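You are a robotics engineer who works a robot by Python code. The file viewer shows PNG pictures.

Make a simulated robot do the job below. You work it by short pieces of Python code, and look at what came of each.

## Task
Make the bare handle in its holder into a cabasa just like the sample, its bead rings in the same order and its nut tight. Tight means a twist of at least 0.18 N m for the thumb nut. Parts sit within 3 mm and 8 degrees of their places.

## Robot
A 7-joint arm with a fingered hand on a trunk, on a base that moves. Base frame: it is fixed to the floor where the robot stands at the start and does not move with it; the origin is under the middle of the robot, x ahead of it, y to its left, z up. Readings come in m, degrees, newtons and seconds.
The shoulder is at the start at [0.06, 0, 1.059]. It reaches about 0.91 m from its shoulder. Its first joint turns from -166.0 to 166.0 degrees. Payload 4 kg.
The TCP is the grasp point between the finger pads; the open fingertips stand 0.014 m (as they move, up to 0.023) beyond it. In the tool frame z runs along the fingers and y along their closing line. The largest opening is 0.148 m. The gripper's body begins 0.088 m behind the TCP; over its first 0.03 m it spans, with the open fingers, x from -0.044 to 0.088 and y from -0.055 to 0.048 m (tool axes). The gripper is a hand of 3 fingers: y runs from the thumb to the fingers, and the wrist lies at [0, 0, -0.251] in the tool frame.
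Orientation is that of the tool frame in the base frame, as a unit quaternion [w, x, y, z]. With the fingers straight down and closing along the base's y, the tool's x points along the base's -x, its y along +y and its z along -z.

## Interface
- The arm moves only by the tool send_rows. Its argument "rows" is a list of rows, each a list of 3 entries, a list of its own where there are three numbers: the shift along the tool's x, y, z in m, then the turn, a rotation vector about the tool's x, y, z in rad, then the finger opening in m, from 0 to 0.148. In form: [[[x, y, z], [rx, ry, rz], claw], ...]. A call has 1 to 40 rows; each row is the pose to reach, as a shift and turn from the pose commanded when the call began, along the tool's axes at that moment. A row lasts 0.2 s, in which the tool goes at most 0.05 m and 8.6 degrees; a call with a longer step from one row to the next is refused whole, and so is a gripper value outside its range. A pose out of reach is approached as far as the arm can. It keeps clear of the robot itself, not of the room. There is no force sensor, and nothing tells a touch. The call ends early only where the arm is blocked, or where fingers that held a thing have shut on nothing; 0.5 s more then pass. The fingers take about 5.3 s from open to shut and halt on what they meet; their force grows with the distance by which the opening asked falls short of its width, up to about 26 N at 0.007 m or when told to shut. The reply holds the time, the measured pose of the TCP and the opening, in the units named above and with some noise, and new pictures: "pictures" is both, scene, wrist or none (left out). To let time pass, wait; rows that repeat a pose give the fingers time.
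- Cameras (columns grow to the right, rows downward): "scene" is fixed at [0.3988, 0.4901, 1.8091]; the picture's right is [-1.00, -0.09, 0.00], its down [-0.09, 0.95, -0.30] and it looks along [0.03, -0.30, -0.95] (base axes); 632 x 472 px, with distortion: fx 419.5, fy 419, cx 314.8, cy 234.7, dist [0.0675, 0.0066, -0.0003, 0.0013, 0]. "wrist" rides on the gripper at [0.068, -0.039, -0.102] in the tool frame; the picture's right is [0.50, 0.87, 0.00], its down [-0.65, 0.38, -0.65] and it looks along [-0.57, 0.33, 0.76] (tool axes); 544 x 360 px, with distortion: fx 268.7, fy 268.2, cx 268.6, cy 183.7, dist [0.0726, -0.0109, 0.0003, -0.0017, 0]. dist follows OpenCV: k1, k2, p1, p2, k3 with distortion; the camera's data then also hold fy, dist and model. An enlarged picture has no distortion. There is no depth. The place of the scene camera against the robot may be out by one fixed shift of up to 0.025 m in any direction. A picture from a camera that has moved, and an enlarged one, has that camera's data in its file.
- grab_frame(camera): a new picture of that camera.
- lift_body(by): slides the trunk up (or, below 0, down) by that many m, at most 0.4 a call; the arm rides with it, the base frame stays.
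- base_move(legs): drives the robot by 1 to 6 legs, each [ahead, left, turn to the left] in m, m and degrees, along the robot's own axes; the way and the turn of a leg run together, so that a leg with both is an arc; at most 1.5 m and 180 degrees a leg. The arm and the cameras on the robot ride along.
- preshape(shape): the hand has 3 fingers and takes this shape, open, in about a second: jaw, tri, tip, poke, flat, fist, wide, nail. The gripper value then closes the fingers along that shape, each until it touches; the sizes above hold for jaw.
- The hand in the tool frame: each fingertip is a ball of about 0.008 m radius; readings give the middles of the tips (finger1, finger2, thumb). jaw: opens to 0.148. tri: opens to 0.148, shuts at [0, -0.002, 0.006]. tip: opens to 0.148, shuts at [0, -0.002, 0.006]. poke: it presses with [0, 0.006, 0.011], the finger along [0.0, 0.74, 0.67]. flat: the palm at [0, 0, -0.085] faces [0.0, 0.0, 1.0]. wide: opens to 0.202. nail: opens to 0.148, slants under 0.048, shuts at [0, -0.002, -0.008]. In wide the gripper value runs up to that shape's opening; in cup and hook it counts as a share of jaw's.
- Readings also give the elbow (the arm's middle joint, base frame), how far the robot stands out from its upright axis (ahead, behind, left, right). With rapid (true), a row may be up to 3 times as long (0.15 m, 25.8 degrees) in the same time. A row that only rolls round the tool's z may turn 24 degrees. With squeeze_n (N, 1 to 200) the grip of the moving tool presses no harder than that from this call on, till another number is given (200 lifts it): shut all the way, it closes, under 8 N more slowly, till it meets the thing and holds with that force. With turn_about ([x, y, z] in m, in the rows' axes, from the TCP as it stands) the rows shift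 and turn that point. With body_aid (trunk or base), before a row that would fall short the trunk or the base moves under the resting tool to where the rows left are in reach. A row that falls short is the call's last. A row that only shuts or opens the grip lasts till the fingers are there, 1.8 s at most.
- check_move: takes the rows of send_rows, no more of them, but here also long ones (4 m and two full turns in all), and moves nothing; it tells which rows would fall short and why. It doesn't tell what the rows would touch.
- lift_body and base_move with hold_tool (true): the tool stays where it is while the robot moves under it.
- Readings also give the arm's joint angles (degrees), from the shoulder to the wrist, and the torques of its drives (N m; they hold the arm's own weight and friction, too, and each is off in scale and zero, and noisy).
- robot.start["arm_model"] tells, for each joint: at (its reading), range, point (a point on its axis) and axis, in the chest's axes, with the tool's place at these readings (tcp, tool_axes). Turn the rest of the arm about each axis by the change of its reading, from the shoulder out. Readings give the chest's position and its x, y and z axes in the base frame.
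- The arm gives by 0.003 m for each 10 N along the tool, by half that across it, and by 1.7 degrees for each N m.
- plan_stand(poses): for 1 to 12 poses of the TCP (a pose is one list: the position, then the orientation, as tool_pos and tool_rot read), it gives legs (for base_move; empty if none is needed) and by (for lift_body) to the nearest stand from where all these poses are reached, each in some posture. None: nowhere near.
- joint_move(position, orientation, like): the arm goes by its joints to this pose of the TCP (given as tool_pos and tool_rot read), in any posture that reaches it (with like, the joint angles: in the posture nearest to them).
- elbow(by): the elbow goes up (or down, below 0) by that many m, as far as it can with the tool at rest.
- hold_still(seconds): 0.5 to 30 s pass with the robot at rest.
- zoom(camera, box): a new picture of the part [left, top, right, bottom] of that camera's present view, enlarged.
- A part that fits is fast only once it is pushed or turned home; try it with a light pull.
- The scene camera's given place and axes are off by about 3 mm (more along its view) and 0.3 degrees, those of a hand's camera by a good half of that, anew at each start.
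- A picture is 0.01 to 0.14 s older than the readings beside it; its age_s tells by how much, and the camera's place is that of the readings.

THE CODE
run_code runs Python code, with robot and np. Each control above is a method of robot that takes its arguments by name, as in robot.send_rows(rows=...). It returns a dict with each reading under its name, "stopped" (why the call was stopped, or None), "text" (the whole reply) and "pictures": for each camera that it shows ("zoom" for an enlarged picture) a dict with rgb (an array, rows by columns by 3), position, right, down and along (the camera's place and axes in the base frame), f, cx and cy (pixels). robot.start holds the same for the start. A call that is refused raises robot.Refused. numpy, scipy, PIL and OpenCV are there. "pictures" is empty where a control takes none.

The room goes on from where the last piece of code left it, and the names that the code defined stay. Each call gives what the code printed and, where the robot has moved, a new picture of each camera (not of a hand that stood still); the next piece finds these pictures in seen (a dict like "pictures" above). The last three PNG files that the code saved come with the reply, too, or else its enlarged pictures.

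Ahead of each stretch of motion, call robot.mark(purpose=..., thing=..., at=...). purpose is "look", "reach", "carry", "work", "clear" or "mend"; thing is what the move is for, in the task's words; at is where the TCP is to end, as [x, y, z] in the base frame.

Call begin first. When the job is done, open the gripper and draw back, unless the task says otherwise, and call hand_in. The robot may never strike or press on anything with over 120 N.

Request:
begin()

```text
The code runs in /workdir/runs/start0.
time: 0.0
tool_pos: [0.3366, -0.1094, 1.1258]
tool_rot: [-0.001, 0.0, 1.0, 0.0]
grip_width: 0.1479
shape: jaw
fingertips: [[0.071, 0.0417, 0.006], [-0.0715, 0.0409, 0.0058], [-0.0008, -0.082, 0.0062]]
joint angles: [-23.6, -14.4, -36.7, 110.6, -8.6, 81.1, -100.9]
joint torques: [-0.02, -2.2, 1.76, -6.4, -0.11, -0.05, 0.02]
elbow: [0.0187, -0.0423, 1.392]
trunk travel left (down, up): [-0.494, 0.096]
robot x, y, heading: [-0.002, -0.0031, -0.1]
stands out: [0.419, 0.285, 0.335, 0.261]
chest position: [0.0002, -0.0002, 1.0578]
chest axes: [[1.0, 0.0, 0.0], [0.0, 1.0, 0.0], [0.0, 0.0, 1.0]]
at 0 s; pictures: scene, wrist
```

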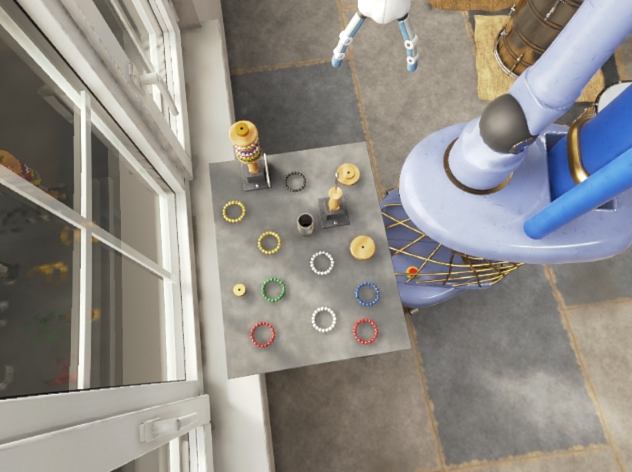

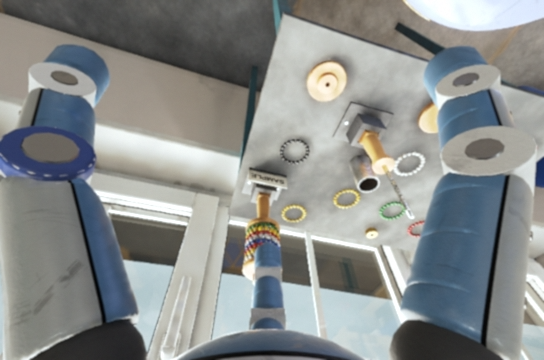

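```python
import json
print(robot.start.keys())
print(robot.start['text'])
print(robot.start['arm_model'])
for k,v in robot.start['pictures'].items():
    print(k,{a:b for a,b in v.items() if a!='rgb'})
z1=robot.zoom(camera='scene',box=[200,110,420,385])
z2=robot.zoom(camera='scene',box=[210,110,310,200])
z3=robot.zoom(camera='scene',box=[285,155,385,270])
print({a:b for a,b in z1['pictures']['zoom'].items() if a!='rgb'}, z1['pictures']['zoom']['rgb'].shape)
print(z1['text'])
```

```text
dict_keys(['stopped', 'text', 'time', 'tool_pos', 'tool_rot', 'grip_width', 'shape', 'fingertips', 'joint angles', 'joint torques', 'elbow', 'trunk travel left (down, up)', 'robot x, y, heading', 'stands out', 'chest position', 'chest axes', 'pictures', 'arm_model'])
time: 0.0
tool_pos: [0.3366, -0.1094, 1.1258]
tool_rot: [-0.001, 0.0, 1.0, 0.0]
grip_width: 0.1479
shape: jaw
fingertips: [[0.071, 0.0417, 0.006], [-0.0715, 0.0409, 0.0058], [-0.0008, -0.082, 0.0062]]
joint angles: [-23.6, -14.4, -36.7, 110.6, -8.6, 81.1, -100.9]
joint torques: [-0.02, -2.2, 1.76, -6.4, -0.11, -0.05, 0.02]
elbow: [0.0187, -0.0423, 1.392]
trunk travel left (down, up): [-0.494, 0.096]
robot x, y, heading: [-0.002, -0.0031, -0.1]
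stands out: [0.419, 0.285, 0.335, 0.261]
chest position: [0.0002, -0.0002, 1.0578]
chest axes: [[1.0, 0.0, 0.0], [0.0, 1.0, 0.0], [0.0, 0.0, 1.0]]
{'at': [-23.63, -14.4, -36.71, 110.57, -8.65, 81.14, -100.92], 'range': [[-164.0, 164.0], [-84.0, 118.0], [-147.0, 147.0], [2.0, 147.0], [-164.0, 164.0], [-115.0, 115.0], [-172.0, 172.0]], 'point': [[0.06, 0.0, -0.1617], [0.06, 0.0, 0.0002], [0.037, -0.0101, 0.098], [0.018, -0.0422, 0.3335], [0.1229, -0.068, 0.3533], [0.3363, -0.1089, 0.3195], [0.3363, -0.1089, 0.2495]], 'axis': [[0.0, 0.0, -1.0], [-0.4008, 0.9162, 0.0], [-0.2279, -0.0997, 0.9686], [0.2092, 0.9665, 0.1487], [0.9704, -0.1864, -0.1536], [0.1886, 0.982, 0.0001], [0.0004, 0.0, -1.0]], 'slides': [False, False, False, False, False, False, False], 'tcp': [0.3364, -0.1089, 0.0688], 'tool_axes': [[-1.0, -0.0007, -0.0004], [-0.0007, 1.0, 0.0], [0.0004, 0.0, -1.0]]}
scene {'position': array([0.3988, 0.4901, 1.8091]), 'right': array([-0.9958, -0.0916,  0.    ]), 'down': array([-0.0873,  0.9496, -0.3012]), 'along': array([ 0.0276, -0.2999, -0.9536]), 'f': 419.5, 'cx': 314.8, 'cy': 234.7, 'fy': 419.0, 'dist': array([ 0.0675,  0.0066, -0.0003,  0.0013,  0.    ]), 'model': 'radial', 'age_s': 0.061}
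wrist {'position': array([ 0.2683, -0.1482,  1.2297]), 'right': array([-0.5022,  0.8648, -0.001 ]), 'down': array([0.6536, 0.3803, 0.6543]), 'along': array([ 0.5662,  0.328 , -0.7562]), 'f': 268.7, 'cx': 268.6, 'cy': 183.7, 'fy': 268.2, 'dist': array([ 0.0726, -0.0109,  0.0003, -0.0017,  0.    ]), 'model': 'radial', 'age_s': 0.028}
{'position': array([0.3988, 0.4901, 1.8091]), 'right': array([-0.9958, -0.0916,  0.    ]), 'down': array([-0.0873,  0.9496, -0.3012]), 'along': array([ 0.0276, -0.2999, -0.9536]), 'f': 725.2, 'cx': 324.3, 'cy': 214.3, 'age_s': 0.061} (472, 632, 3)
1.73 times; it has an f, cx and cy of its own
at 0 s; pictures: 002_zoom.png, 003_zoom.png, 004_zoom.png
```

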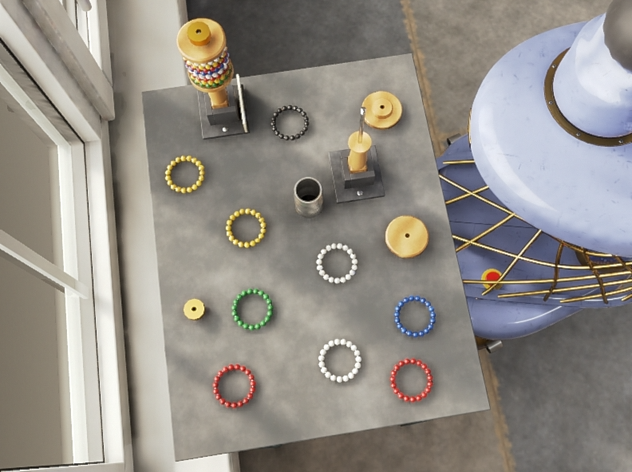

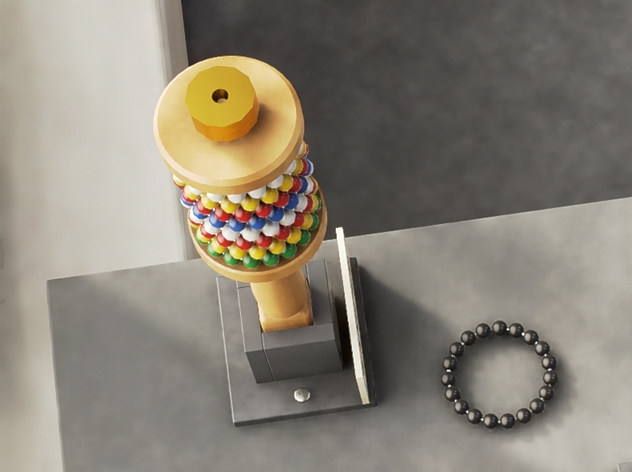

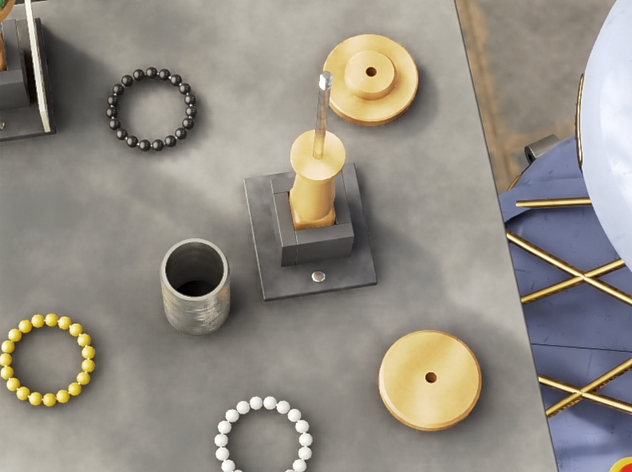

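```python
z1=robot.zoom(camera='scene',box=[222,117,272,177])
z2=robot.zoom(camera='wrist',box=[225,160,305,290])
z3=robot.zoom(camera='wrist',box=[290,50,440,240])
for z in (z1,z2,z3): print(z['text'])
```

```text
7.93 times; it has an f, cx and cy of its own
2.78 times; it has an f, cx and cy of its own
1.91 times; it has an f, cx and cy of its own
at 0 s; pictures: 005_zoom.png, 006_zoom.png, 007_zoom.png
```

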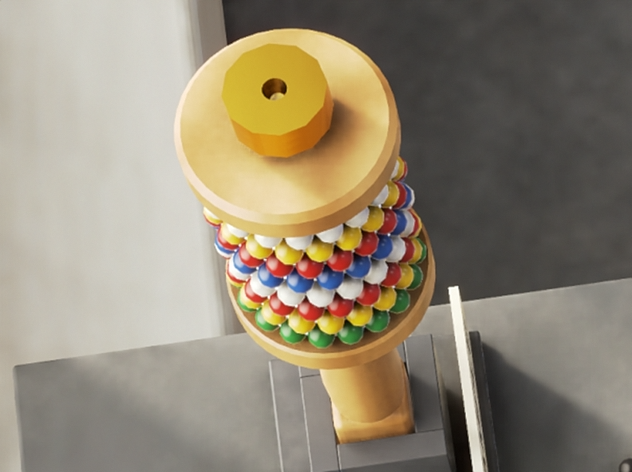

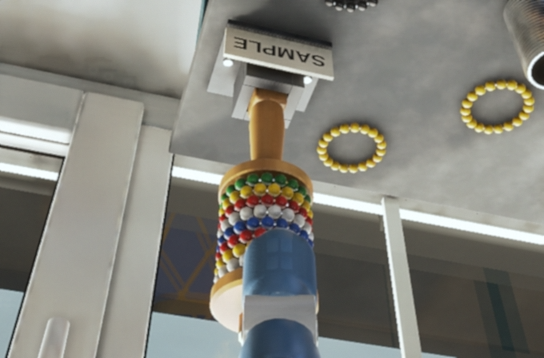

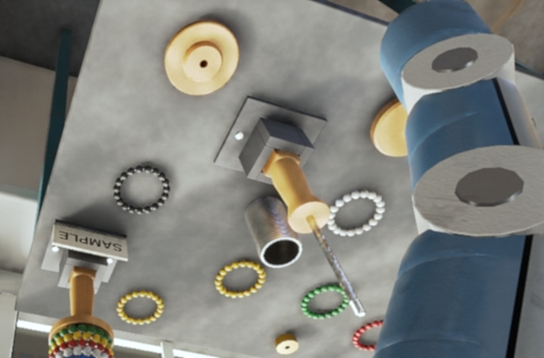

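```python
z1=robot.zoom(camera='wrist',box=[235,215,290,285])
z2=robot.zoom(camera='scene',box=[335,220,390,275])
z3=robot.zoom(camera='scene',box=[220,265,295,310])
for z in (z1,z2,z3): print(z['text'])
```

```text
5.18 times; it has an f, cx and cy of its own
8.58 times; it has an f, cx and cy of its own
8.45 times; it has an f, cx and cy of its own
at 0 s; pictures: 008_zoom.png, 009_zoom.png, 010_zoom.png
```

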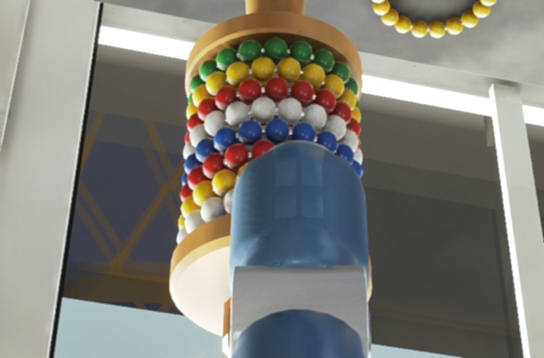

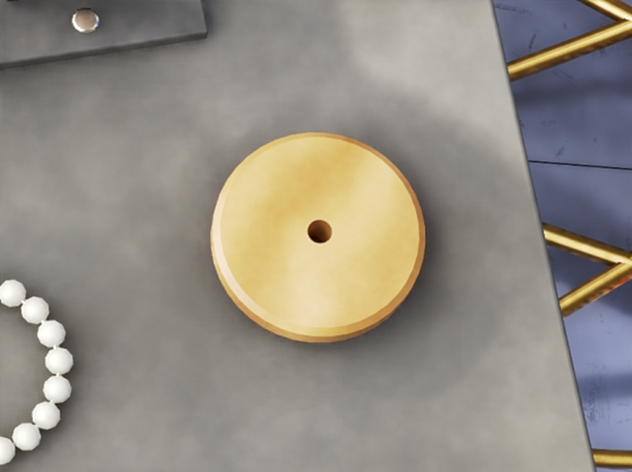

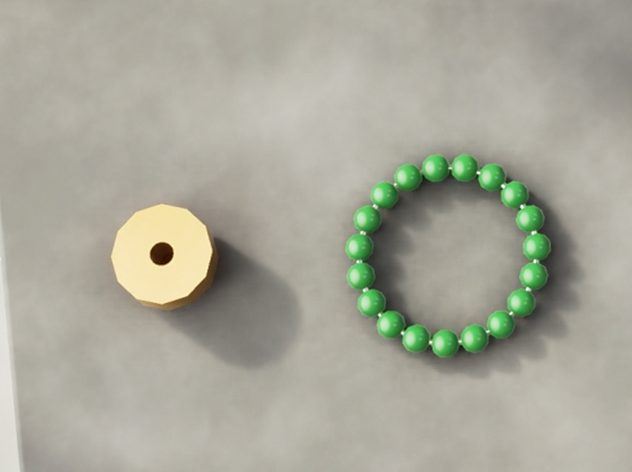

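```python
import cv2
from PIL import Image, ImageDraw
from scipy.spatial.transform import Rotation as Rot
from scipy.optimize import least_squares
np.set_printoptions(precision=4,suppress=True,linewidth=160)
def camR(c):
    M=np.array([c['right'],c['down'],c['along']],float).T
    u,s,vt=np.linalg.svd(M); return u@vt
def Kof(c): return np.array([[c['f'],0,c['cx']],[0,c.get('fy',c['f']),c['cy']],[0,0,1.]])
def dof(c): return np.array(c.get('dist',np.zeros(5)),float)
def ray(c,uv):
    p=cv2.undistortPoints(np.array(uv,float).reshape(-1,1,2),Kof(c),dof(c)).reshape(-1,2)
    d=np.c_[p,np.ones(len(p))]@camR(c).T
    d/=np.linalg.norm(d,axis=1)[:,None]
    return d[0] if np.ndim(uv)==1 else d
def proj(c,P):
    Q=(np.array(P,float).reshape(-1,3)-c['position'])@camR(c)
    uv,_=cv2.projectPoints(Q,np.zeros(3),np.zeros(3),Kof(c),dof(c))
    uv=uv.reshape(-1,2)
    return uv[0] if np.ndim(P)==1 else uv
def onz(c,uv,z):
    d=ray(c,uv); o=c['position']
    t=(z-o[2])/d[...,2]
    return o+d*np.expand_dims(t,-1)
def tri(obs):
    A=np.zeros((3,3));b=np.zeros(3)
    for c,uv in obs:
        d=ray(c,uv);M=np.eye(3)-np.outer(d,d);A+=M;b+=M@c['position']
    P=np.linalg.solve(A,b)
    return P,[np.linalg.norm(np.cross(P-c['position'],ray(c,uv))) for c,uv in obs]
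def Z(cam,box): return robot.zoom(camera=cam,box=[float(b) for b in box])['pictures']['zoom']
S0=robot.start['pictures']['scene'];W0=robot.start['pictures']['wrist']
sA=Z('scene',[200,110,420,385]); sB=Z('scene',[285,155,385,270]); wA=Z('wrist',[290,50,440,240])
pts={'disc1hole':[(sB,(371,72)),(wA,(203.5,64))],
'black':[(sB,(152,109)),(wA,(142,190))],
'rodtip':[(sB,(326,76)),(wA,(358,313))],
'shoulder':[(sB,(318,155)),(wA,(309,217))],
'tubetop':[(sB,(195,268)),(wA,(282,252))],
'white1':[(sA,(337,263)),(wA,(355,214))],
'yel2':[(sA,(245.5,228)),(wA,(240,279))],
'yel1':[(sA,(184.5,174)),(wA,(140,308))],
'green':[(sA,(251.5,309)),(wA,(325,302))],
'nut':[(sA,(194,309)),(wA,(287.5,347))],
}
for k,o in pts.items(): print(k,*tri(o))
```

```text
disc1hole [0.3568 0.0052 0.8248] [np.float64(0.0002922569436051542), np.float64(0.000292256943605222)]
black [0.4912 0.0365 0.8087] [np.float64(0.0012162848794511766), np.float64(0.0012162848794510452)]
rodtip [0.3872 0.1059 1.0203] [np.float64(0.00010685313000642312), np.float64(0.00010685313000649415)]
shoulder [0.3868 0.1074 0.9238] [np.float64(7.208307081782926e-05), np.float64(7.208307081787332e-05)]
tubetop [0.4507 0.1611 0.8694] [np.float64(0.0006176807150067941), np.float64(0.0006176807150067501)]
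white1 [0.4046 0.2446 0.8054] [np.float64(0.001474000033415305), np.float64(0.0014740000334152834)]
yel2 [0.5389 0.2052 0.8035] [np.float64(0.0005930748416880738), np.float64(0.000593074841688104)]
yel1 [0.638  0.1318 0.8045] [np.float64(0.0016012078959824056), np.float64(0.0016012078959825402)]
green [0.5169 0.3209 0.802 ] [np.float64(0.00035307443770616264), np.float64(0.0003530744377060905)]
nut [0.5945 0.3302 0.8133] [np.float64(9.236493609009657e-06), np.float64(9.236493609008535e-06)]
at 0 s; pictures: 011_zoom.png, 012_zoom.png, 013_zoom.png
```

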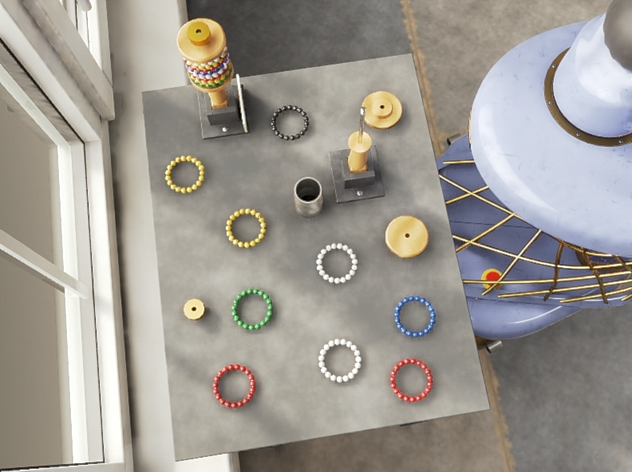

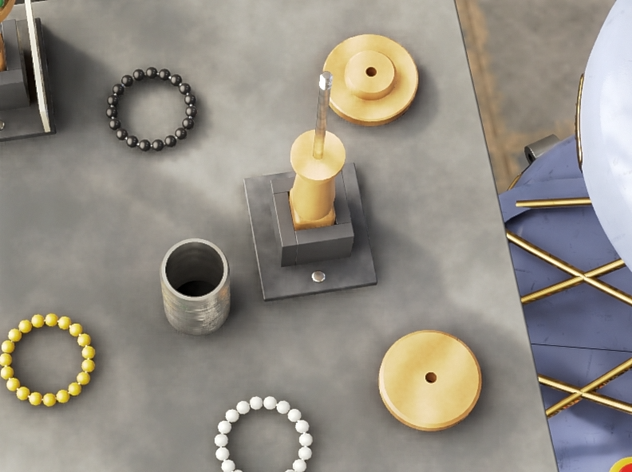

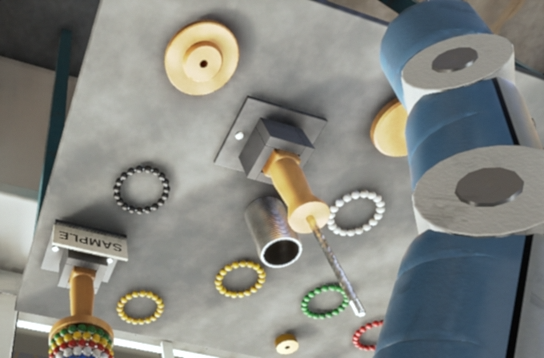

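```python
def Rq(q): return Rot.from_quat([q[1],q[2],q[3],q[0]]).as_matrix()
def qR(R):
    q=Rot.from_matrix(R).as_quat(); return [float(q[3]),float(q[0]),float(q[1]),float(q[2])]
def tips(r): return np.array(r['tool_pos'])+np.array(r['fingertips'])@Rq(r['tool_rot']).T
def circ(c,r,n=48,R=np.eye(3)):
    a=np.linspace(0,2*np.pi,n+1); return np.array(c)+(np.c_[np.cos(a),np.sin(a),0*a]*r)@R.T
def show(c,name,pts=(),curves=(),scale=1,crop=None):
    im=Image.fromarray(c['rgb']).resize((c['rgb'].shape[1]*scale,c['rgb'].shape[0]*scale),Image.BICUBIC);d=ImageDraw.Draw(im)
    for P in pts:
        u,v=(proj(c,P)+.5)*scale-.5; d.line([u-5,v,u+5,v],fill='red');d.line([u,v-5,u,v+5],fill='red')
    for C in curves:
        uv=(proj(c,C)+.5)*scale-.5; d.line([tuple(x) for x in uv],fill='magenta')
    if crop: im=im.crop([x*scale for x in crop])
    im.save(name)
sH=Z('scene',[320,0,430,82])
show(sH,'a.png',pts=tips(robot.start),scale=2)
show(W0,'b.png',pts=tips(robot.start),scale=2)
print(tips(robot.start),proj(sH,tips(robot.start)),sH['f'])
```

```text
[[ 0.2656 -0.0677  1.1199]
 [ 0.4081 -0.0685  1.1199]
 [ 0.3374 -0.1914  1.1196]] [[518.4533 420.6571]
 [ 95.4734 386.3858]
 [322.4218 111.741 ]] 2444.1
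at 0 s; pictures: a.png, b.png
```

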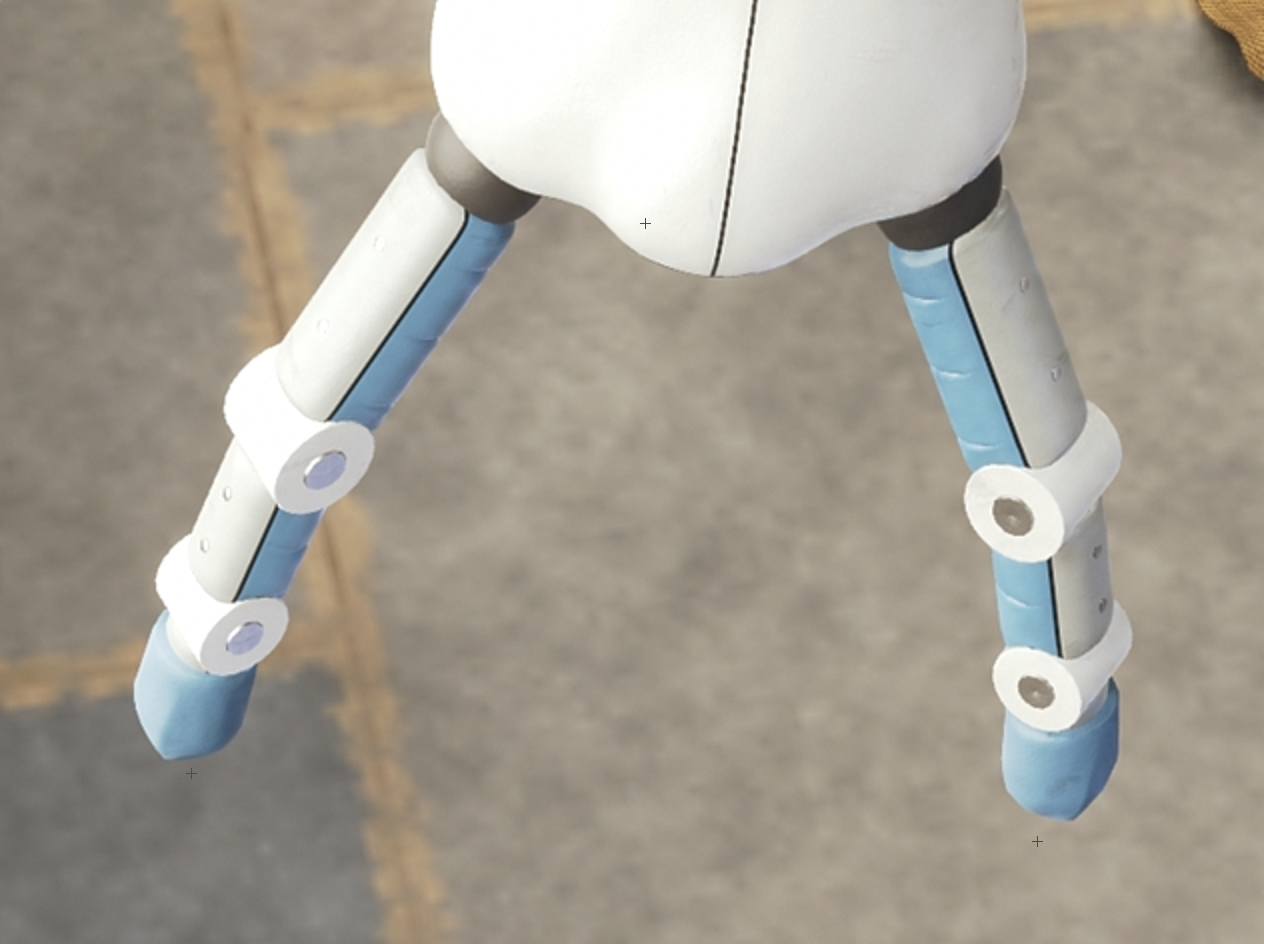

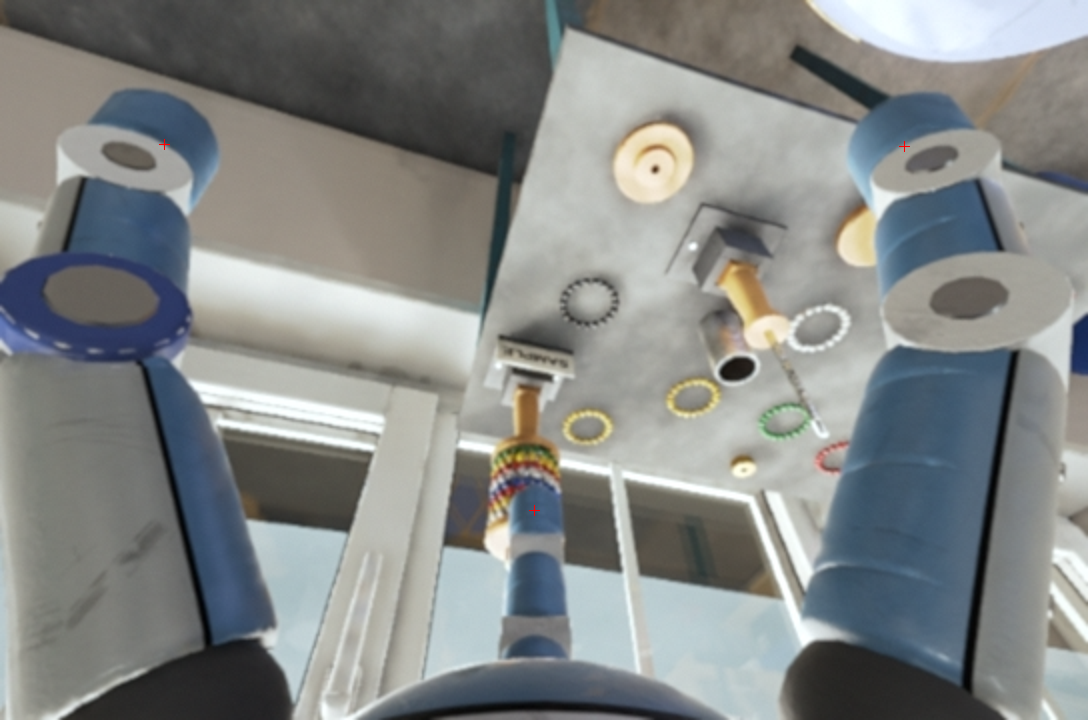

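```python
for i in range(6):
    g=robot.grab_frame(camera='wrist'); c=g['pictures']['wrist']
    print(c['position'],c['along'],c['right'],c['age_s'])
print(g.keys(), g['text'])
r=robot.check_move(rows=[[[0,0,0],[0,0,0],0.148]]);print(r)
z=Z('scene',[322,160,372,200]);z=Z('wrist',[375,170,430,225]);z=Z('wrist',[300,55,355,105])
```

```text
[ 0.2683 -0.1482  1.2297] [ 0.5662  0.328  -0.7562] [-0.5022  0.8648 -0.001 ] 0.028
[ 0.2683 -0.1482  1.2297] [ 0.5662  0.328  -0.7562] [-0.5022  0.8648 -0.001 ] 0.028
[ 0.2683 -0.1482  1.2297] [ 0.5662  0.328  -0.7562] [-0.5022  0.8648 -0.001 ] 0.028
[ 0.2683 -0.1482  1.2297] [ 0.5662  0.328  -0.7562] [-0.5022  0.8648 -0.001 ] 0.028
[ 0.2683 -0.1482  1.2297] [ 0.5662  0.328  -0.7562] [-0.5022  0.8648 -0.001 ] 0.028
[ 0.2683 -0.1482  1.2297] [ 0.5662  0.328  -0.7562] [-0.5022  0.8648 -0.001 ] 0.028
dict_keys(['stopped', 'text', 'taken', 'pictures']) taken
{'stopped': None, 'text': 'every row is in reach\nfingertips at the last pose, as now bent (base frame): [[0.265, -0.068, 1.121], [0.407, -0.068, 1.121], [0.336, -0.191, 1.121]]', 'every row is in reach': '', 'fingertips at the last pose, as now bent (base frame)': [[0.265, -0.068, 1.121], [0.407, -0.068, 1.121], [0.336, -0.191, 1.121]], 'pictures': {}}
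at 0 s; pictures: scene, wrist, 022_zoom.png, 023_zoom.png, 024_zoom.png
```

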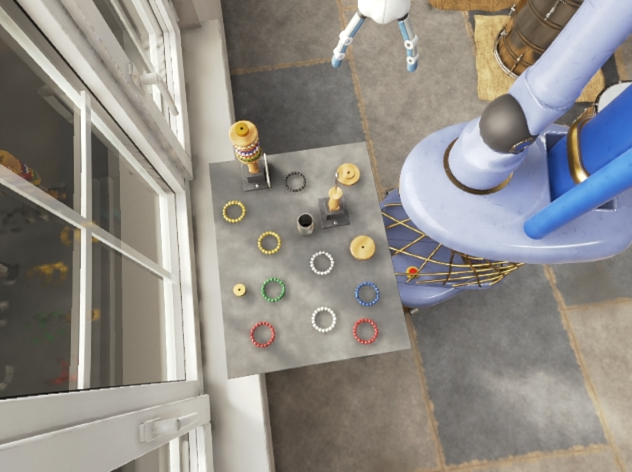

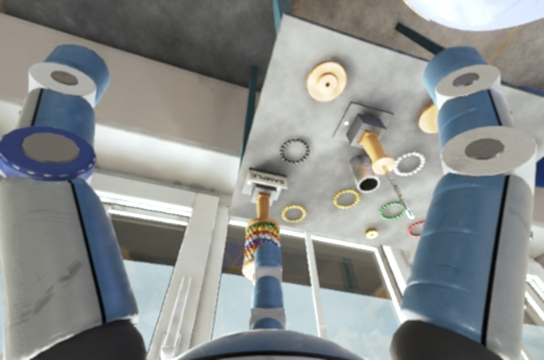

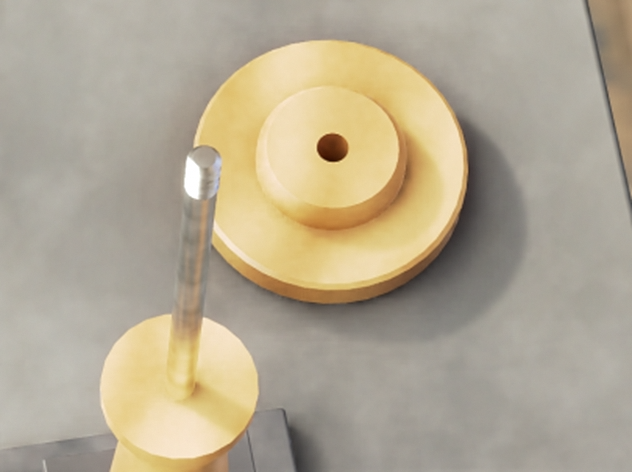

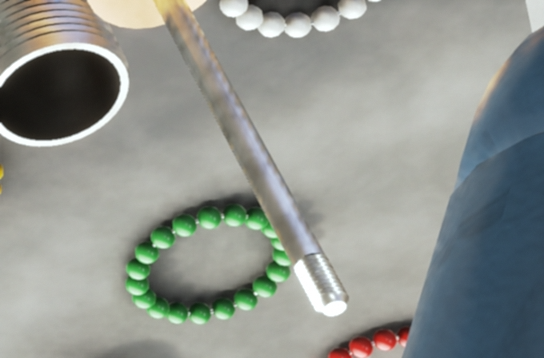

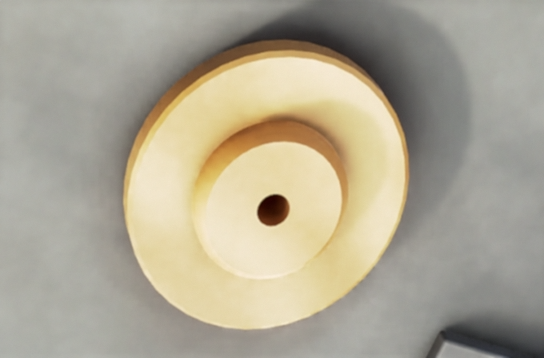

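```python
from scipy.ndimage import map_coordinates, gaussian_filter
from scipy.optimize import minimize
def cur(cam): return robot.grab_frame(camera=cam)['pictures'][cam]
def Zat(cam,P,half,c=None,maxz=6):
    c=c or (S0 if cam=='scene' else cur(cam))
    u,v=proj(c,P); d=np.dot(np.array(P)-c['position'],c['along'])
    H,W=c['rgb'].shape[:2]
    h=max(half/d*c['f'],H/2/maxz); h=min(h,H/2); w=h*W/H
    u=np.clip(u,w,W-w); v=np.clip(v,h,H-h)
    return Z(cam,[u-w,v-h,u+w,v+h])
def samp(I,uv): return np.stack([map_coordinates(I[...,k],[uv[...,1],uv[...,0]],order=1,mode='nearest') for k in range(I.shape[2])],-1)
def lab(c,s):
    L=cv2.cvtColor(c['rgb'],cv2.COLOR_RGB2LAB).astype(np.float32); L[...,0]*=0.6
    return cv2.GaussianBlur(L,(0,0),s)
def pin(c,P):
    Q=(P-c['position'])@c.setdefault('_R',camR(c)); return np.stack([c['f']*Q[...,0]/Q[...,2]+c['cx'],c.get('fy',c['f'])*Q[...,1]/Q[...,2]+c['cy']],-1)
def beads(C,ph,R=0.0255,Rm=np.eye(3)):
    a=ph+np.arange(19)*2*np.pi/19
    return np.array(C)+(R*np.c_[np.cos(a),np.sin(a),0*a])@Rm.T
def outline(c,B,r,n=20):
    d=B-c['position'];D=np.linalg.norm(d,axis=1);d=d/D[:,None]
    e1=np.cross(d,c['down']);e1/=np.linalg.norm(e1,axis=1)[:,None];e2=np.cross(d,e1)
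    a=np.arange(n)*2*np.pi/n
    P=B[:,None]+r*(np.cos(a)[None,:,None]*e1[:,None]+np.sin(a)[None,:,None]*e2[:,None])
    uv=pin(c,P);nn=uv-pin(c,B)[:,None];nn/=np.linalg.norm(nn,axis=2)[...,None]
    q=P-c['position'];q/=np.linalg.norm(q,axis=2)[...,None]
    ok=np.ones(P.shape[:2],bool)
    for s in(-1,1):
        ok&=np.linalg.norm(np.cross(q,np.roll(B-c['position'],s,0)[:,None]),axis=2)>r*1.1
    return uv,nn,ok
def fitring(c,C0,R=0.0255,r=0.004,search=0.004,freeR=True):
    C0=np.array(C0,float);px=c['f']/np.dot(C0-c['position'],c['along'])
    def sc(p,I,dl,ok=None):
        uv,nn,o=outline(c,beads(C0+[p[0]/1e3,p[1]/1e3,0],p[2]/25,R+(p[3]/1e3 if freeR else 0)),r)
        if ok is None: ok=o
        return -np.sqrt(np.linalg.norm(samp(I,uv+dl*nn)-samp(I,uv-dl*nn),axis=2)[ok]).mean()
    I=lab(c,max(1,px*0.0006));g=np.arange(-search*1e3,search*1e3+.1,1.0)
    best=min(([x,y,ph,0] for x in g for y in g for ph in np.arange(0,8.2,1.38)),key=lambda p:sc(p,I,px*0.0007))
    for s in (max(1,px*0.0005),0.9):
        I=lab(c,s);p=np.array(best,float)
        ok=outline(c,beads(C0+[p[0]/1e3,p[1]/1e3,0],p[2]/25,R),r)[2]
        m=minimize(sc,p,args=(I,s*1.2,ok),method='Nelder-Mead',options=dict(initial_simplex=np.r_[[p],p+0.4*np.eye(4)],xatol=.01,fatol=1e-4));best=m.x
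    p=best;C=C0+[p[0]/1e3,p[1]/1e3,0]
    return C,p[2]/25,R+(p[3]/1e3 if freeR else 0),-m.fun
def mont(ims,name,cols=3,sz=None):
    w,h=sz or ims[0].size
    M=Image.new('RGB',(w*min(cols,len(ims)),h*((len(ims)+cols-1)//cols)))
    for i,im in enumerate(ims): M.paste(im.resize((w,h)),(w*(i%cols),h*(i//cols)))
    M.save(name)
def dots(c,uv,col='magenta',im=None):
    im=im or Image.fromarray(c['rgb']);d=ImageDraw.Draw(im)
    for u,v in np.reshape(uv,(-1,2)): d.ellipse([u-.8,v-.8,u+.8,v+.8],fill=col)
    return im
ringpx=dict(black=(290,122.5),yel1=(184.5,174),yel2=(245.5,228),white1=(337,263),green=(251.5,309),blue=(414.5,316),white2=(340,360),red1=(411,380),red2=(234,386))
RS={};ims=[]
for k,uv in ringpx.items():
    P=onz(sA,uv,0.804);c=Zat('scene',P,0.04)
    C,ph,R,s=fitring(c,P,search=0.002);RS[k]=(c,C,ph,R);print(k,C,round(ph,3),round(R,5),round(s,2))
    uv,nn,ok=outline(c,beads(C,ph,R),0.004);u,v=pin(c,C);ims.append(dots(c,uv[ok]).crop((u-100,v-100,u+100,v+100)))
mont(ims,'a.png',5)
RW0={};ims=[]
for k in ['black','white1','yel2','yel1','green']:
    P=onz(wA,pts[k][1][1],0.804);c=Zat('wrist',P,0.04)
    C,ph,R,s=fitring(c,P,search=0.003);RW0[k]=(c,C,ph,R);print(k,C,round(ph,3),round(R,5),round(s,2))
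    uv,nn,ok=outline(c,beads(C,ph,R),0.004);u,v=pin(c,C);ims.append(dots(c,uv[ok]).crop((u-130,v-130,u+130,v+130)))
mont(ims,'b.png',5)
```

```text
black [0.4934 0.0336 0.804 ] 0.188 0.02539 3.92
yel1 [0.6389 0.1307 0.804 ] -0.005 0.02536 6.73
yel2 [0.5389 0.2047 0.804 ] 0.1 0.02538 6.71
white1 [0.4034 0.2449 0.804 ] 0.016 0.02541 6.8
green [0.5153 0.3214 0.804 ] 0.012 0.0254 5.2
blue [0.289  0.3105 0.804 ] -0.007 0.02544 4.75
white2 [0.3876 0.3804 0.804 ] -0.018 0.02541 6.26
red1 [0.289  0.3978 0.804 ] 0.045 0.02542 5.5
red2 [0.5271 0.4275 0.804 ] 0.049 0.02541 5.22
black [0.4909 0.0373 0.804 ] 0.186 0.0248 3.41
white1 [0.4064 0.2453 0.804 ] 0.008 0.02476 5.23
yel2 [0.5388 0.2055 0.804 ] 0.09 0.02481 5.29
yel1 [0.6367 0.1325 0.804 ] -0.014 0.02485 5.39
green [0.5163 0.3192 0.804 ] 0.001 0.02485 4.07
at 0 s; pictures: a.png, b.png
```

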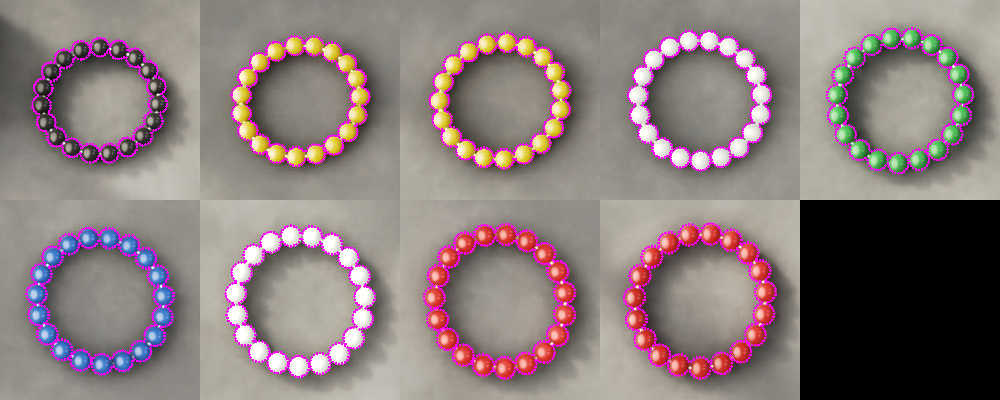

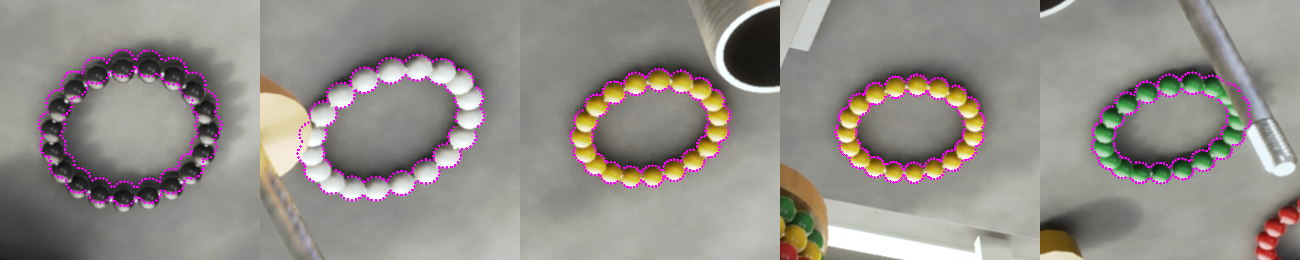

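```python
def fitcirc(c,C0,r,search=0.002,arc=None,freeR=True,pol=0,n=90,dr=0.0):
    # horizontal circle; arc=(centre azimuth deg rel. to direction toward the camera, half width); pol=+1 inside brighter
    C0=np.array(C0,float);px=c['f']/np.dot(C0-c['position'],c['along'])
    az=np.arctan2(*(c['position']-C0)[[1,0]])
    if arc is None: a=np.arange(n)*2*np.pi/n
    else: a=np.concatenate([az+np.radians(m+np.linspace(-h,h,max(6,int(n*h/180)))) for m,h in np.reshape(arc,(-1,2))])
    U=np.c_[np.cos(a),np.sin(a),0*a];T=np.c_[-np.sin(a),np.cos(a),0*a]
    def geo(p):
        C=C0+[p[0]/px,p[1]/px,0];P=C+(r+(p[2]/px if freeR else 0))*U
        uv=pin(c,P);t=pin(c,P+1e-5*T)-uv;nn=np.c_[t[:,1],-t[:,0]];nn/=np.linalg.norm(nn,axis=1)[:,None]
        nn*=np.sign(((uv-pin(c,C))*nn).sum(1))[:,None];return uv,nn
    def sc(p,I,dl):
        uv,nn=geo(p);D=samp(I,uv-dl*nn)-samp(I,uv+dl*nn)
        if pol: x=pol*D[:,0];return -(np.sign(x)*np.sqrt(abs(x))).mean()
        return -np.sqrt(np.linalg.norm(D,axis=1)).mean()
    st=max(1.5,search*px/8);g=np.arange(-search*px,search*px+.1,st);I=lab(c,st*.8)
    gr=np.arange(-dr*px,dr*px+.1,st) if dr else [0]
    best=min(([x,y,q] for x in g for y in g for q in gr),key=lambda p:sc(p,I,st))
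    for s in (st*.7,0.8):
        I=lab(c,s);p=np.array(best,float)
        m=minimize(sc,p,args=(I,s*1.3),method='Nelder-Mead',options=dict(initial_simplex=np.r_[[p],p+s*np.eye(3)],xatol=.02,fatol=1e-4));best=m.x
    p=best
    return C0+[p[0]/px,p[1]/px,0],r+(p[2]/px if freeR else 0),-m.fun,geo(p)[0]
def cropat(im,uv,h): return im.crop((uv[0]-h,uv[1]-h,uv[0]+h,uv[1]+h))
F0={};ims=[]
spec=dict(boss1=('disc1hole',0.0145,1),shoulder=('shoulder',0.015,1),tubetop=('tubetop',0.017,-1),nut=('nut',0.0033,-1))
for k,(pk,r,pol) in spec.items():
    P=tri(pts[pk])[0]
    for cam,(c0,uv) in zip(('scene','wrist'),pts[pk]):
        P1=onz(c0,uv,P[2]);c=Zat(cam,P1,0.035)
        C,rr,s,e=fitcirc(c,P1,r,0.002,pol=pol,dr=0.0006);F0[k,cam]=(c,C,rr);print(k,cam,C,round(rr,5),round(s,2))
        ims.append(cropat(dots(c,e),pin(c,C),130))
mont(ims,'a.png',4)
P=tri(pts['rodtip'])[0]
rs=Zat('scene',P,0.01);rw=Zat('wrist',P,0.01)
def grid(c,uv,h,s=8,step=10):
    u,v=int(round(uv[0])),int(round(uv[1]))
    im=Image.fromarray(c['rgb']).crop((u-h,v-h,u+h,v+h)).resize((2*h*s,2*h*s),Image.BICUBIC);d=ImageDraw.Draw(im)
    for x in range((u-h)//step*step+step,u+h,step):
        X=(x-(u-h)+.5)*s;d.line([X,0,X,8],fill='red');d.text((X-8,9),str(x),fill='red')
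        for y in range((v-h)//step*step+step,v+h,step):
            Y=(y-(v-h)+.5)*s;d.ellipse([X-1,Y-1,X+1,Y+1],fill='red')
    for y in range((v-h)//step*step+step,v+h,step):
        Y=(y-(v-h)+.5)*s;d.line([0,Y,8,Y],fill='red');d.text((10,Y-5),str(y),fill='red')
    return im
mont([grid(rs,pin(rs,P),35),grid(rw,pin(rw,P),35)],'b.png',2)
```

```text
boss1 scene [0.3574 0.005  0.8248] 0.01494 3.12
boss1 wrist [0.3574 0.005  0.8248] 0.01426 3.04
shoulder scene [0.3871 0.1071 0.9238] 0.01531 4.25
shoulder wrist [0.3873 0.1083 0.9238] 0.01472 4.16
tubetop scene [0.4517 0.1616 0.8694] 0.01683 7.99
tubetop wrist [0.4513 0.1612 0.8694] 0.01625 8.57
nut scene [0.5948 0.3302 0.8133] 0.00319 9.07
nut wrist [0.5954 0.3307 0.8133] 0.00296 8.3
at 0 s; pictures: a.png, b.png
```

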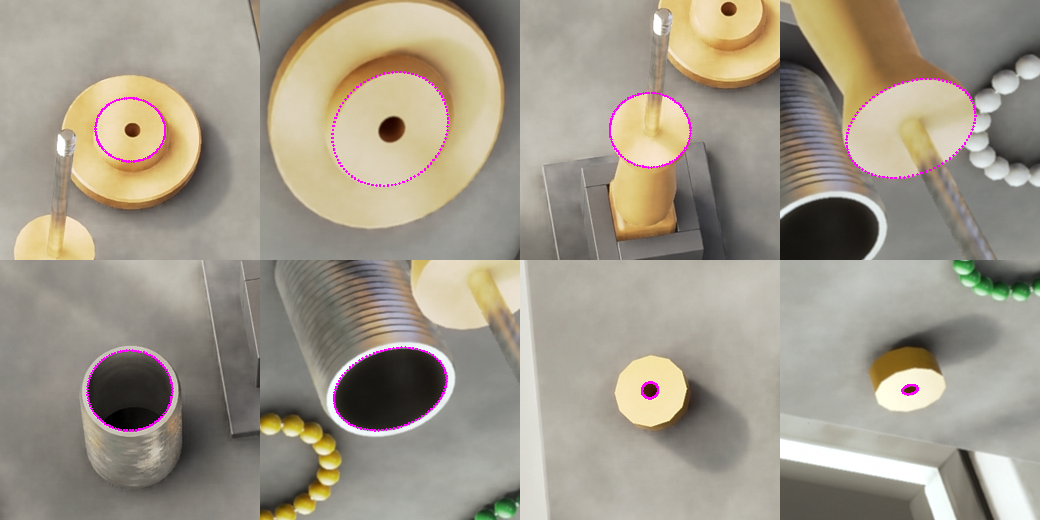

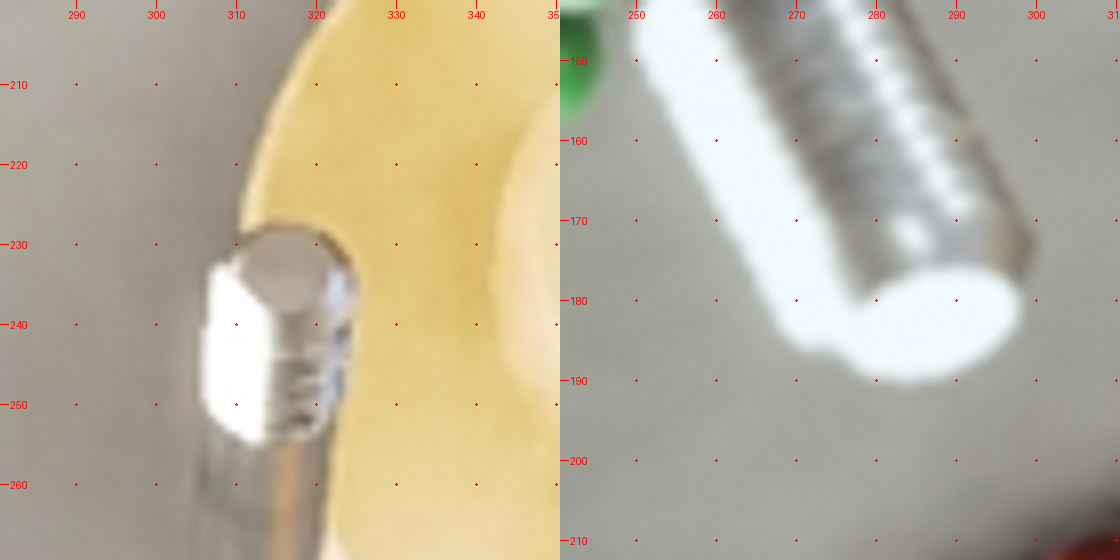

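```python
OBS=[]  # (name, view id, camera dict without rgb, uv, apparent radius (r/depth) or None, weight)
def slim(c): return {k:v for k,v in c.items() if k!='rgb'}
def addobs(name,vid,c,C=None,r=None,uv=None,w=1):
    global OBS
    OBS=[o for o in OBS if not(o[0]==name and o[1]==vid)]
    if uv is None: uv=pin(c,C)
    OBS.append((name,vid,slim(c),np.array(uv,float),None if r is None else r/np.linalg.norm(C-c['position']),w))
for k,(c,C,ph,R) in RS.items():
    if k!='black': addobs(k,'S',c,C,R)
for k,(c,C,ph,R) in RW0.items():
    if k!='black': addobs(k,0,c,C,R)
for (k,cam),(c,C,rr) in F0.items():
    if k!='boss1': addobs(k,'S' if cam=='scene' else 0,c,C,None)
addobs('rodtip','S',rs,uv=(316.2,233.3));addobs('rodtip',0,rw,uv=(286.5,182.7))
for cam in('scene','wrist'):
    c,C,_=F0['boss1',cam];C,rr,s,e=fitcirc(c,C,0.0035,0.002,pol=-1);print(C,rr);addobs('disc1','S' if cam=='scene' else 0,c,C)
R0=np.diag([-1.,1,-1])
def Ry(yaw): return Rot.from_euler('z',yaw,degrees=True).as_matrix()@R0
CMD=dict(p=np.array([0.3363,-0.1091,1.1272]),R=R0.copy(),yaw=0.,g=0.148)
LOG=[]
def torows(poses):
    return [[(CMD['R'].T@(np.array(p)-CMD['p'])).tolist(),Rot.from_matrix(CMD['R'].T@R).as_rotvec().tolist(),float(g)] for p,R,g in poses]
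for k,P in dict(rodtop=(0.387,0.108,1.09),nut=(0.598,0.335,0.81),red2=(0.53,0.432,0.81),yel1=(0.642,0.135,0.81),blue=(0.29,0.31,0.81),red1=(0.29,0.40,0.81)).items():
    for yaw in (0,-110,130):
        print(k,yaw,robot.check_move(rows=torows([((0.387,0.108,1.09),Ry(yaw),0.1),(P,Ry(yaw),0.1)]))['text'].split('\n')[:-1])
```

```text
[0.3568 0.0049 0.8248] 0.003294645801026855
[0.3571 0.005  0.8248] 0.003236446826591436
rodtop 0 ['every row is in reach']
rodtop -110 ['every row is in reach']
rodtop 130 ['every row is in reach']
nut 0 ['every row is in reach']
nut -110 ['every row is in reach']
nut 130 ['would fall short: row 2 (row 2: joint 1 at its end (1 is at the shoulder); short by 0.169 m and 0.0 degrees; another posture of the arm reaches the last pose; with body_aid the robot looks for a place from which the rows are in reach)']
red2 0 ['every row is in reach']
red2 -110 ['every row is in reach']
red2 130 ['would fall short: row 2 (row 2: joint 1 at its end (1 is at the shoulder); short by 0.234 m and 0.0 degrees; another posture of the arm reaches the last pose; with body_aid the robot looks for a place from which the rows are in reach)']
yel1 0 ['every row is in reach']
yel1 -110 ['every row is in reach']
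yel1 130 ['would fall short: row 2 (row 2: joint 2, 7 at its end (1 is at the shoulder); short by 0.008 m and 0.0 degrees; another posture of the arm reaches the last pose; with body_aid the robot looks for a place from which the rows are in reach)']
blue 0 ['every row is in reach']
blue -110 ['every row is in reach']
blue 130 ['would fall short: row 2 (row 2: joint 1 at its end (1 is at the shoulder); short by 0.081 m and 0.0 degrees; another posture of the arm reaches the last pose; with body_aid the robot looks for a place from which the rows are in reach)']
red1 0 ['every row is in reach']
red1 -110 ['every row is in reach']
red1 130 ['would fall short: row 2 (row 2: joint 1 at its end (1 is at the shoulder); short by 0.176 m and 1.0 degrees; another posture of the arm reaches the last pose; with body_aid the robot looks for a place from which the rows are in reach)']
at 0 s; pictures: scene, wrist
```

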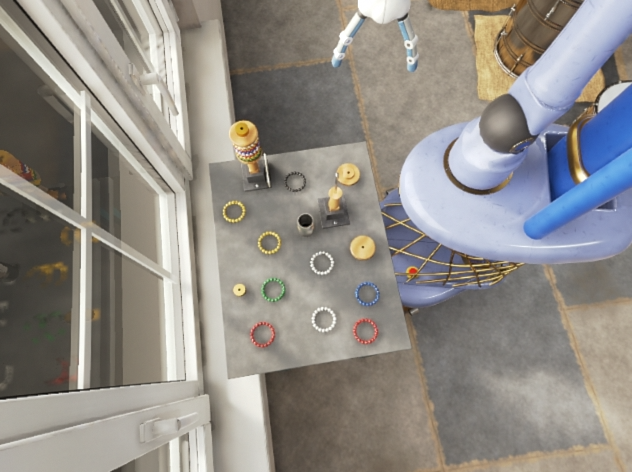

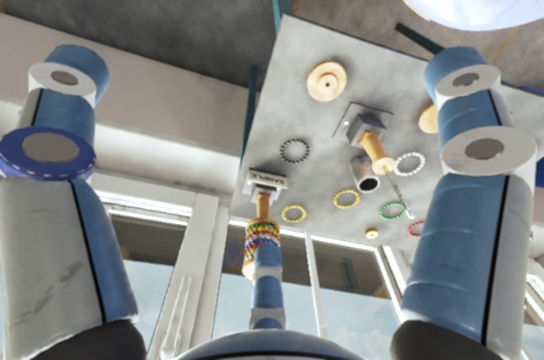

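```python
def plan(wps,smooth=0.5):
    # wps: (pos, yaw or None, opening or None, speed)
    X=[np.r_[CMD['p'],CMD['yaw'],CMD['g']]];T=[0]
    for p,yaw,g,v in wps:
        x=np.r_[p,X[-1][3] if yaw is None else yaw,X[-1][4] if g is None else g]
        d=x-X[-1];T.append(T[-1]+max(np.linalg.norm(d[:3])/v,abs(d[3])/40,abs(d[4])/0.027,1e-3));X.append(x)
    X=np.array(X);n=int(np.ceil((T[-1]+smooth)/0.2-1e-6));out=[]
    for t in np.linspace(0,T[-1]+smooth,n+1)[1:]:
        ts=np.linspace(t-smooth,t,41);out.append([np.interp(ts,T,X[:,k]).mean() for k in range(5)])
    out=np.array(out);out[-1]=X[-1];return out
def tipcircle(r):
    t=np.array(r['fingertips']);A=np.c_[2*t[:,:2],np.ones(3)];s=np.linalg.solve(A,(t[:,:2]**2).sum(1))
    return s[:2],np.sqrt(s[2]+s[0]**2+s[1]**2)
def rep(r):
    e=np.degrees(Rot.from_matrix(Rq(r['tool_rot'])@CMD['R'].T).as_rotvec());c,rad=tipcircle(r)
    print('t',r['time'],'stop',r['stopped'],'pos',r['tool_pos'],'err mm',np.round((r['tool_pos']-CMD['p'])*1e3,1),'rot',np.round(e,2),'g',r['grip_width'])
    print('  tips',r['fingertips'],'c',np.round(c*1e3,1),'d',round((2*rad-.016)*1e3,1));print('  q',r['joint angles'],'tau',r['joint torques'],'chest',r['chest position'])
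def send(X,quiet=False,**kw):
    global last
    X=np.array(X)
    for i in range(0,len(X),40):
        Y=X[i:i+40]
        r=robot.send_rows(rows=torows([(x[:3],Ry(x[3]),min(0.148,max(0,x[4]))) for x in Y]),**kw);last=r
        x=Y[-1];CMD.update(p=x[:3].copy(),R=Ry(x[3]),yaw=x[3],g=x[4])
        LOG.append((dict(CMD),{k:v for k,v in r.items() if k!='pictures'}))
        if r['stopped']:
            print(r['text']);raise RuntimeError('stopped: '+str(r['stopped']))
    if not quiet: rep(r)
    return r
def go(wps,smooth=0.5,**kw): return send(plan(wps,smooth),**kw)
def mark(p,t,at): robot.mark(purpose=p,thing=t,at=[round(float(a),4) for a in at])
VIEW={0:dict(cmd=dict(CMD),r={k:v for k,v in robot.start.items() if k!='pictures'},c=W0)}
def view():
    i=max(VIEW)+1;VIEW[i]=dict(cmd=dict(CMD),r=LOG[-1][1],c=cur('wrist'));return i,VIEW[i]['c']
mark('reach','lower wooden disc',[0.358,0.008,0.81])
r=go([((0.358,0.005,0.97),0,0.105,0.2),((0.358,0.007,0.885),0,0.086,0.15)])
print(r['text'])
vid,W=view()
```

```text
t 3.3 stop None pos [0.3583, 0.0069, 0.8835] err mm [ 0.3 -0.1 -1.5] rot [0.   0.11 0.  ] g 0.0855
  tips [[0.0427, 0.0253, 0.0059], [-0.043, 0.0253, 0.0061], [-0.0001, -0.0521, 0.0052]] c [-0.1 -1.5] d 85.1
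  q [-26.3, 10.2, -26.4, 137.4, 8.2, 33.7, -96.6] tau [0.59, -7.18, 0.29, -4.5, -0.02, -0.07, -0.01] chest [0.0001, -0.0002, 1.0578]
time: 3.3
tool_pos: [0.3583, 0.0069, 0.8835]
tool_rot: [-0.001, 0.0, 1.0, 0.0]
grip_width: 0.0855
shape: jaw
fingertips: [[0.0427, 0.0253, 0.0059], [-0.043, 0.0253, 0.0061], [-0.0001, -0.0521, 0.0052]]
joint angles: [-26.3, 10.2, -26.4, 137.4, 8.2, 33.7, -96.6]
joint torques: [0.59, -7.18, 0.29, -4.5, -0.02, -0.07, -0.01]
elbow: [0.15, 0.0256, 1.3843]
joints allow a turn about the tool's z of: [320.0, -80.0]
trunk travel left (down, up): [-0.494, 0.096]
robot x, y, heading: [-0.002, -0.0031, -0.1]
stands out: [0.431, 0.285, 0.335, 0.261]
chest position: [0.0001, -0.0002, 1.0578]
chest axes: [[1.0, 0.0, 0.0], [0.0, 1.0, 0.0], [0.0, 0.0, 1.0]]
at 3 s; pictures: scene, wrist
```

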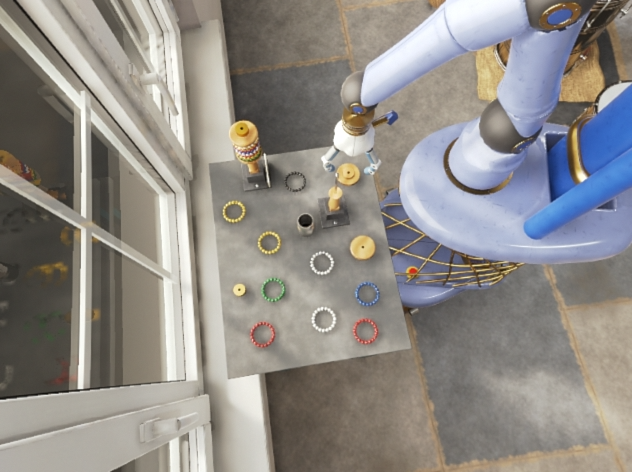

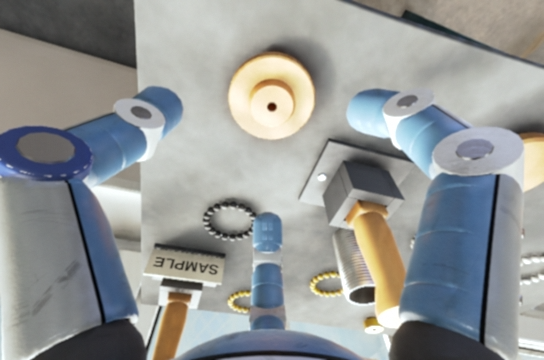

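```python
print(slim(W)); print(W['position']-CMD['p'], W0['position']-VIEW[0]['cmd']['p'])
P=onz(W,(272,106.5),0.816);c=Zat('wrist',P,0.04);wd1=c
C,rr,s,e=fitcirc(c,P,0.0034,0.002,pol=-1);addobs('disc1',vid,c,C)
print(tri([(o[2],o[3]) for o in OBS if o[0]=='disc1' and o[1]!='S']),rr)
ims=[dots(c,e)]
P=onz(W,(375,329),0.81);c=Zat('wrist',P,0.03);C,rr,s,e=fitcirc(c,P,0.0032,0.008,pol=-1,freeR=False);addobs('nut',vid,c,C);ims.append(dots(c,e))
print(tri([(o[2],o[3]) for o in OBS if o[0]=='nut' and o[1]!='S']),rr)
mont(ims,'a.png',2)
# holder plate corner and screw in three views
P=onz(W,(322,177),0.803)
cs=[Zat('wrist',P,0.045),Zat('scene',P,0.045)]
mont([Image.fromarray(x['rgb']) for x in cs],'b.png',2)
sH1=Zat('scene',CMD['p']+[0,0,0.05],0.09);show(sH1,'c.png',pts=tips(r),scale=2)
```

```text
{'position': array([ 0.2906, -0.0331,  0.9855]), 'right': array([-0.5002,  0.866 , -0.    ]), 'down': array([0.6556, 0.3787, 0.6532]), 'along': array([ 0.5656,  0.3267, -0.7572]), 'f': 268.7, 'cx': 268.6, 'cy': 183.7, 'fy': 268.2, 'dist': array([ 0.0726, -0.0109,  0.0003, -0.0017,  0.    ]), 'model': 'radial', 'age_s': 0.046}
[-0.0674 -0.0401  0.1005] [-0.068  -0.0391  0.1025]
(array([0.3595, 0.0094, 0.812 ]), [np.float64(0.0005177428158794444), np.float64(0.0005177428158793812)]) 0.003250974570591548
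(array([0.5984, 0.3343, 0.8098]), [np.float64(0.0005101338540366544), np.float64(0.0005101338540366437)]) 0.0032
at 3 s; pictures: a.png, b.png, c.png
```

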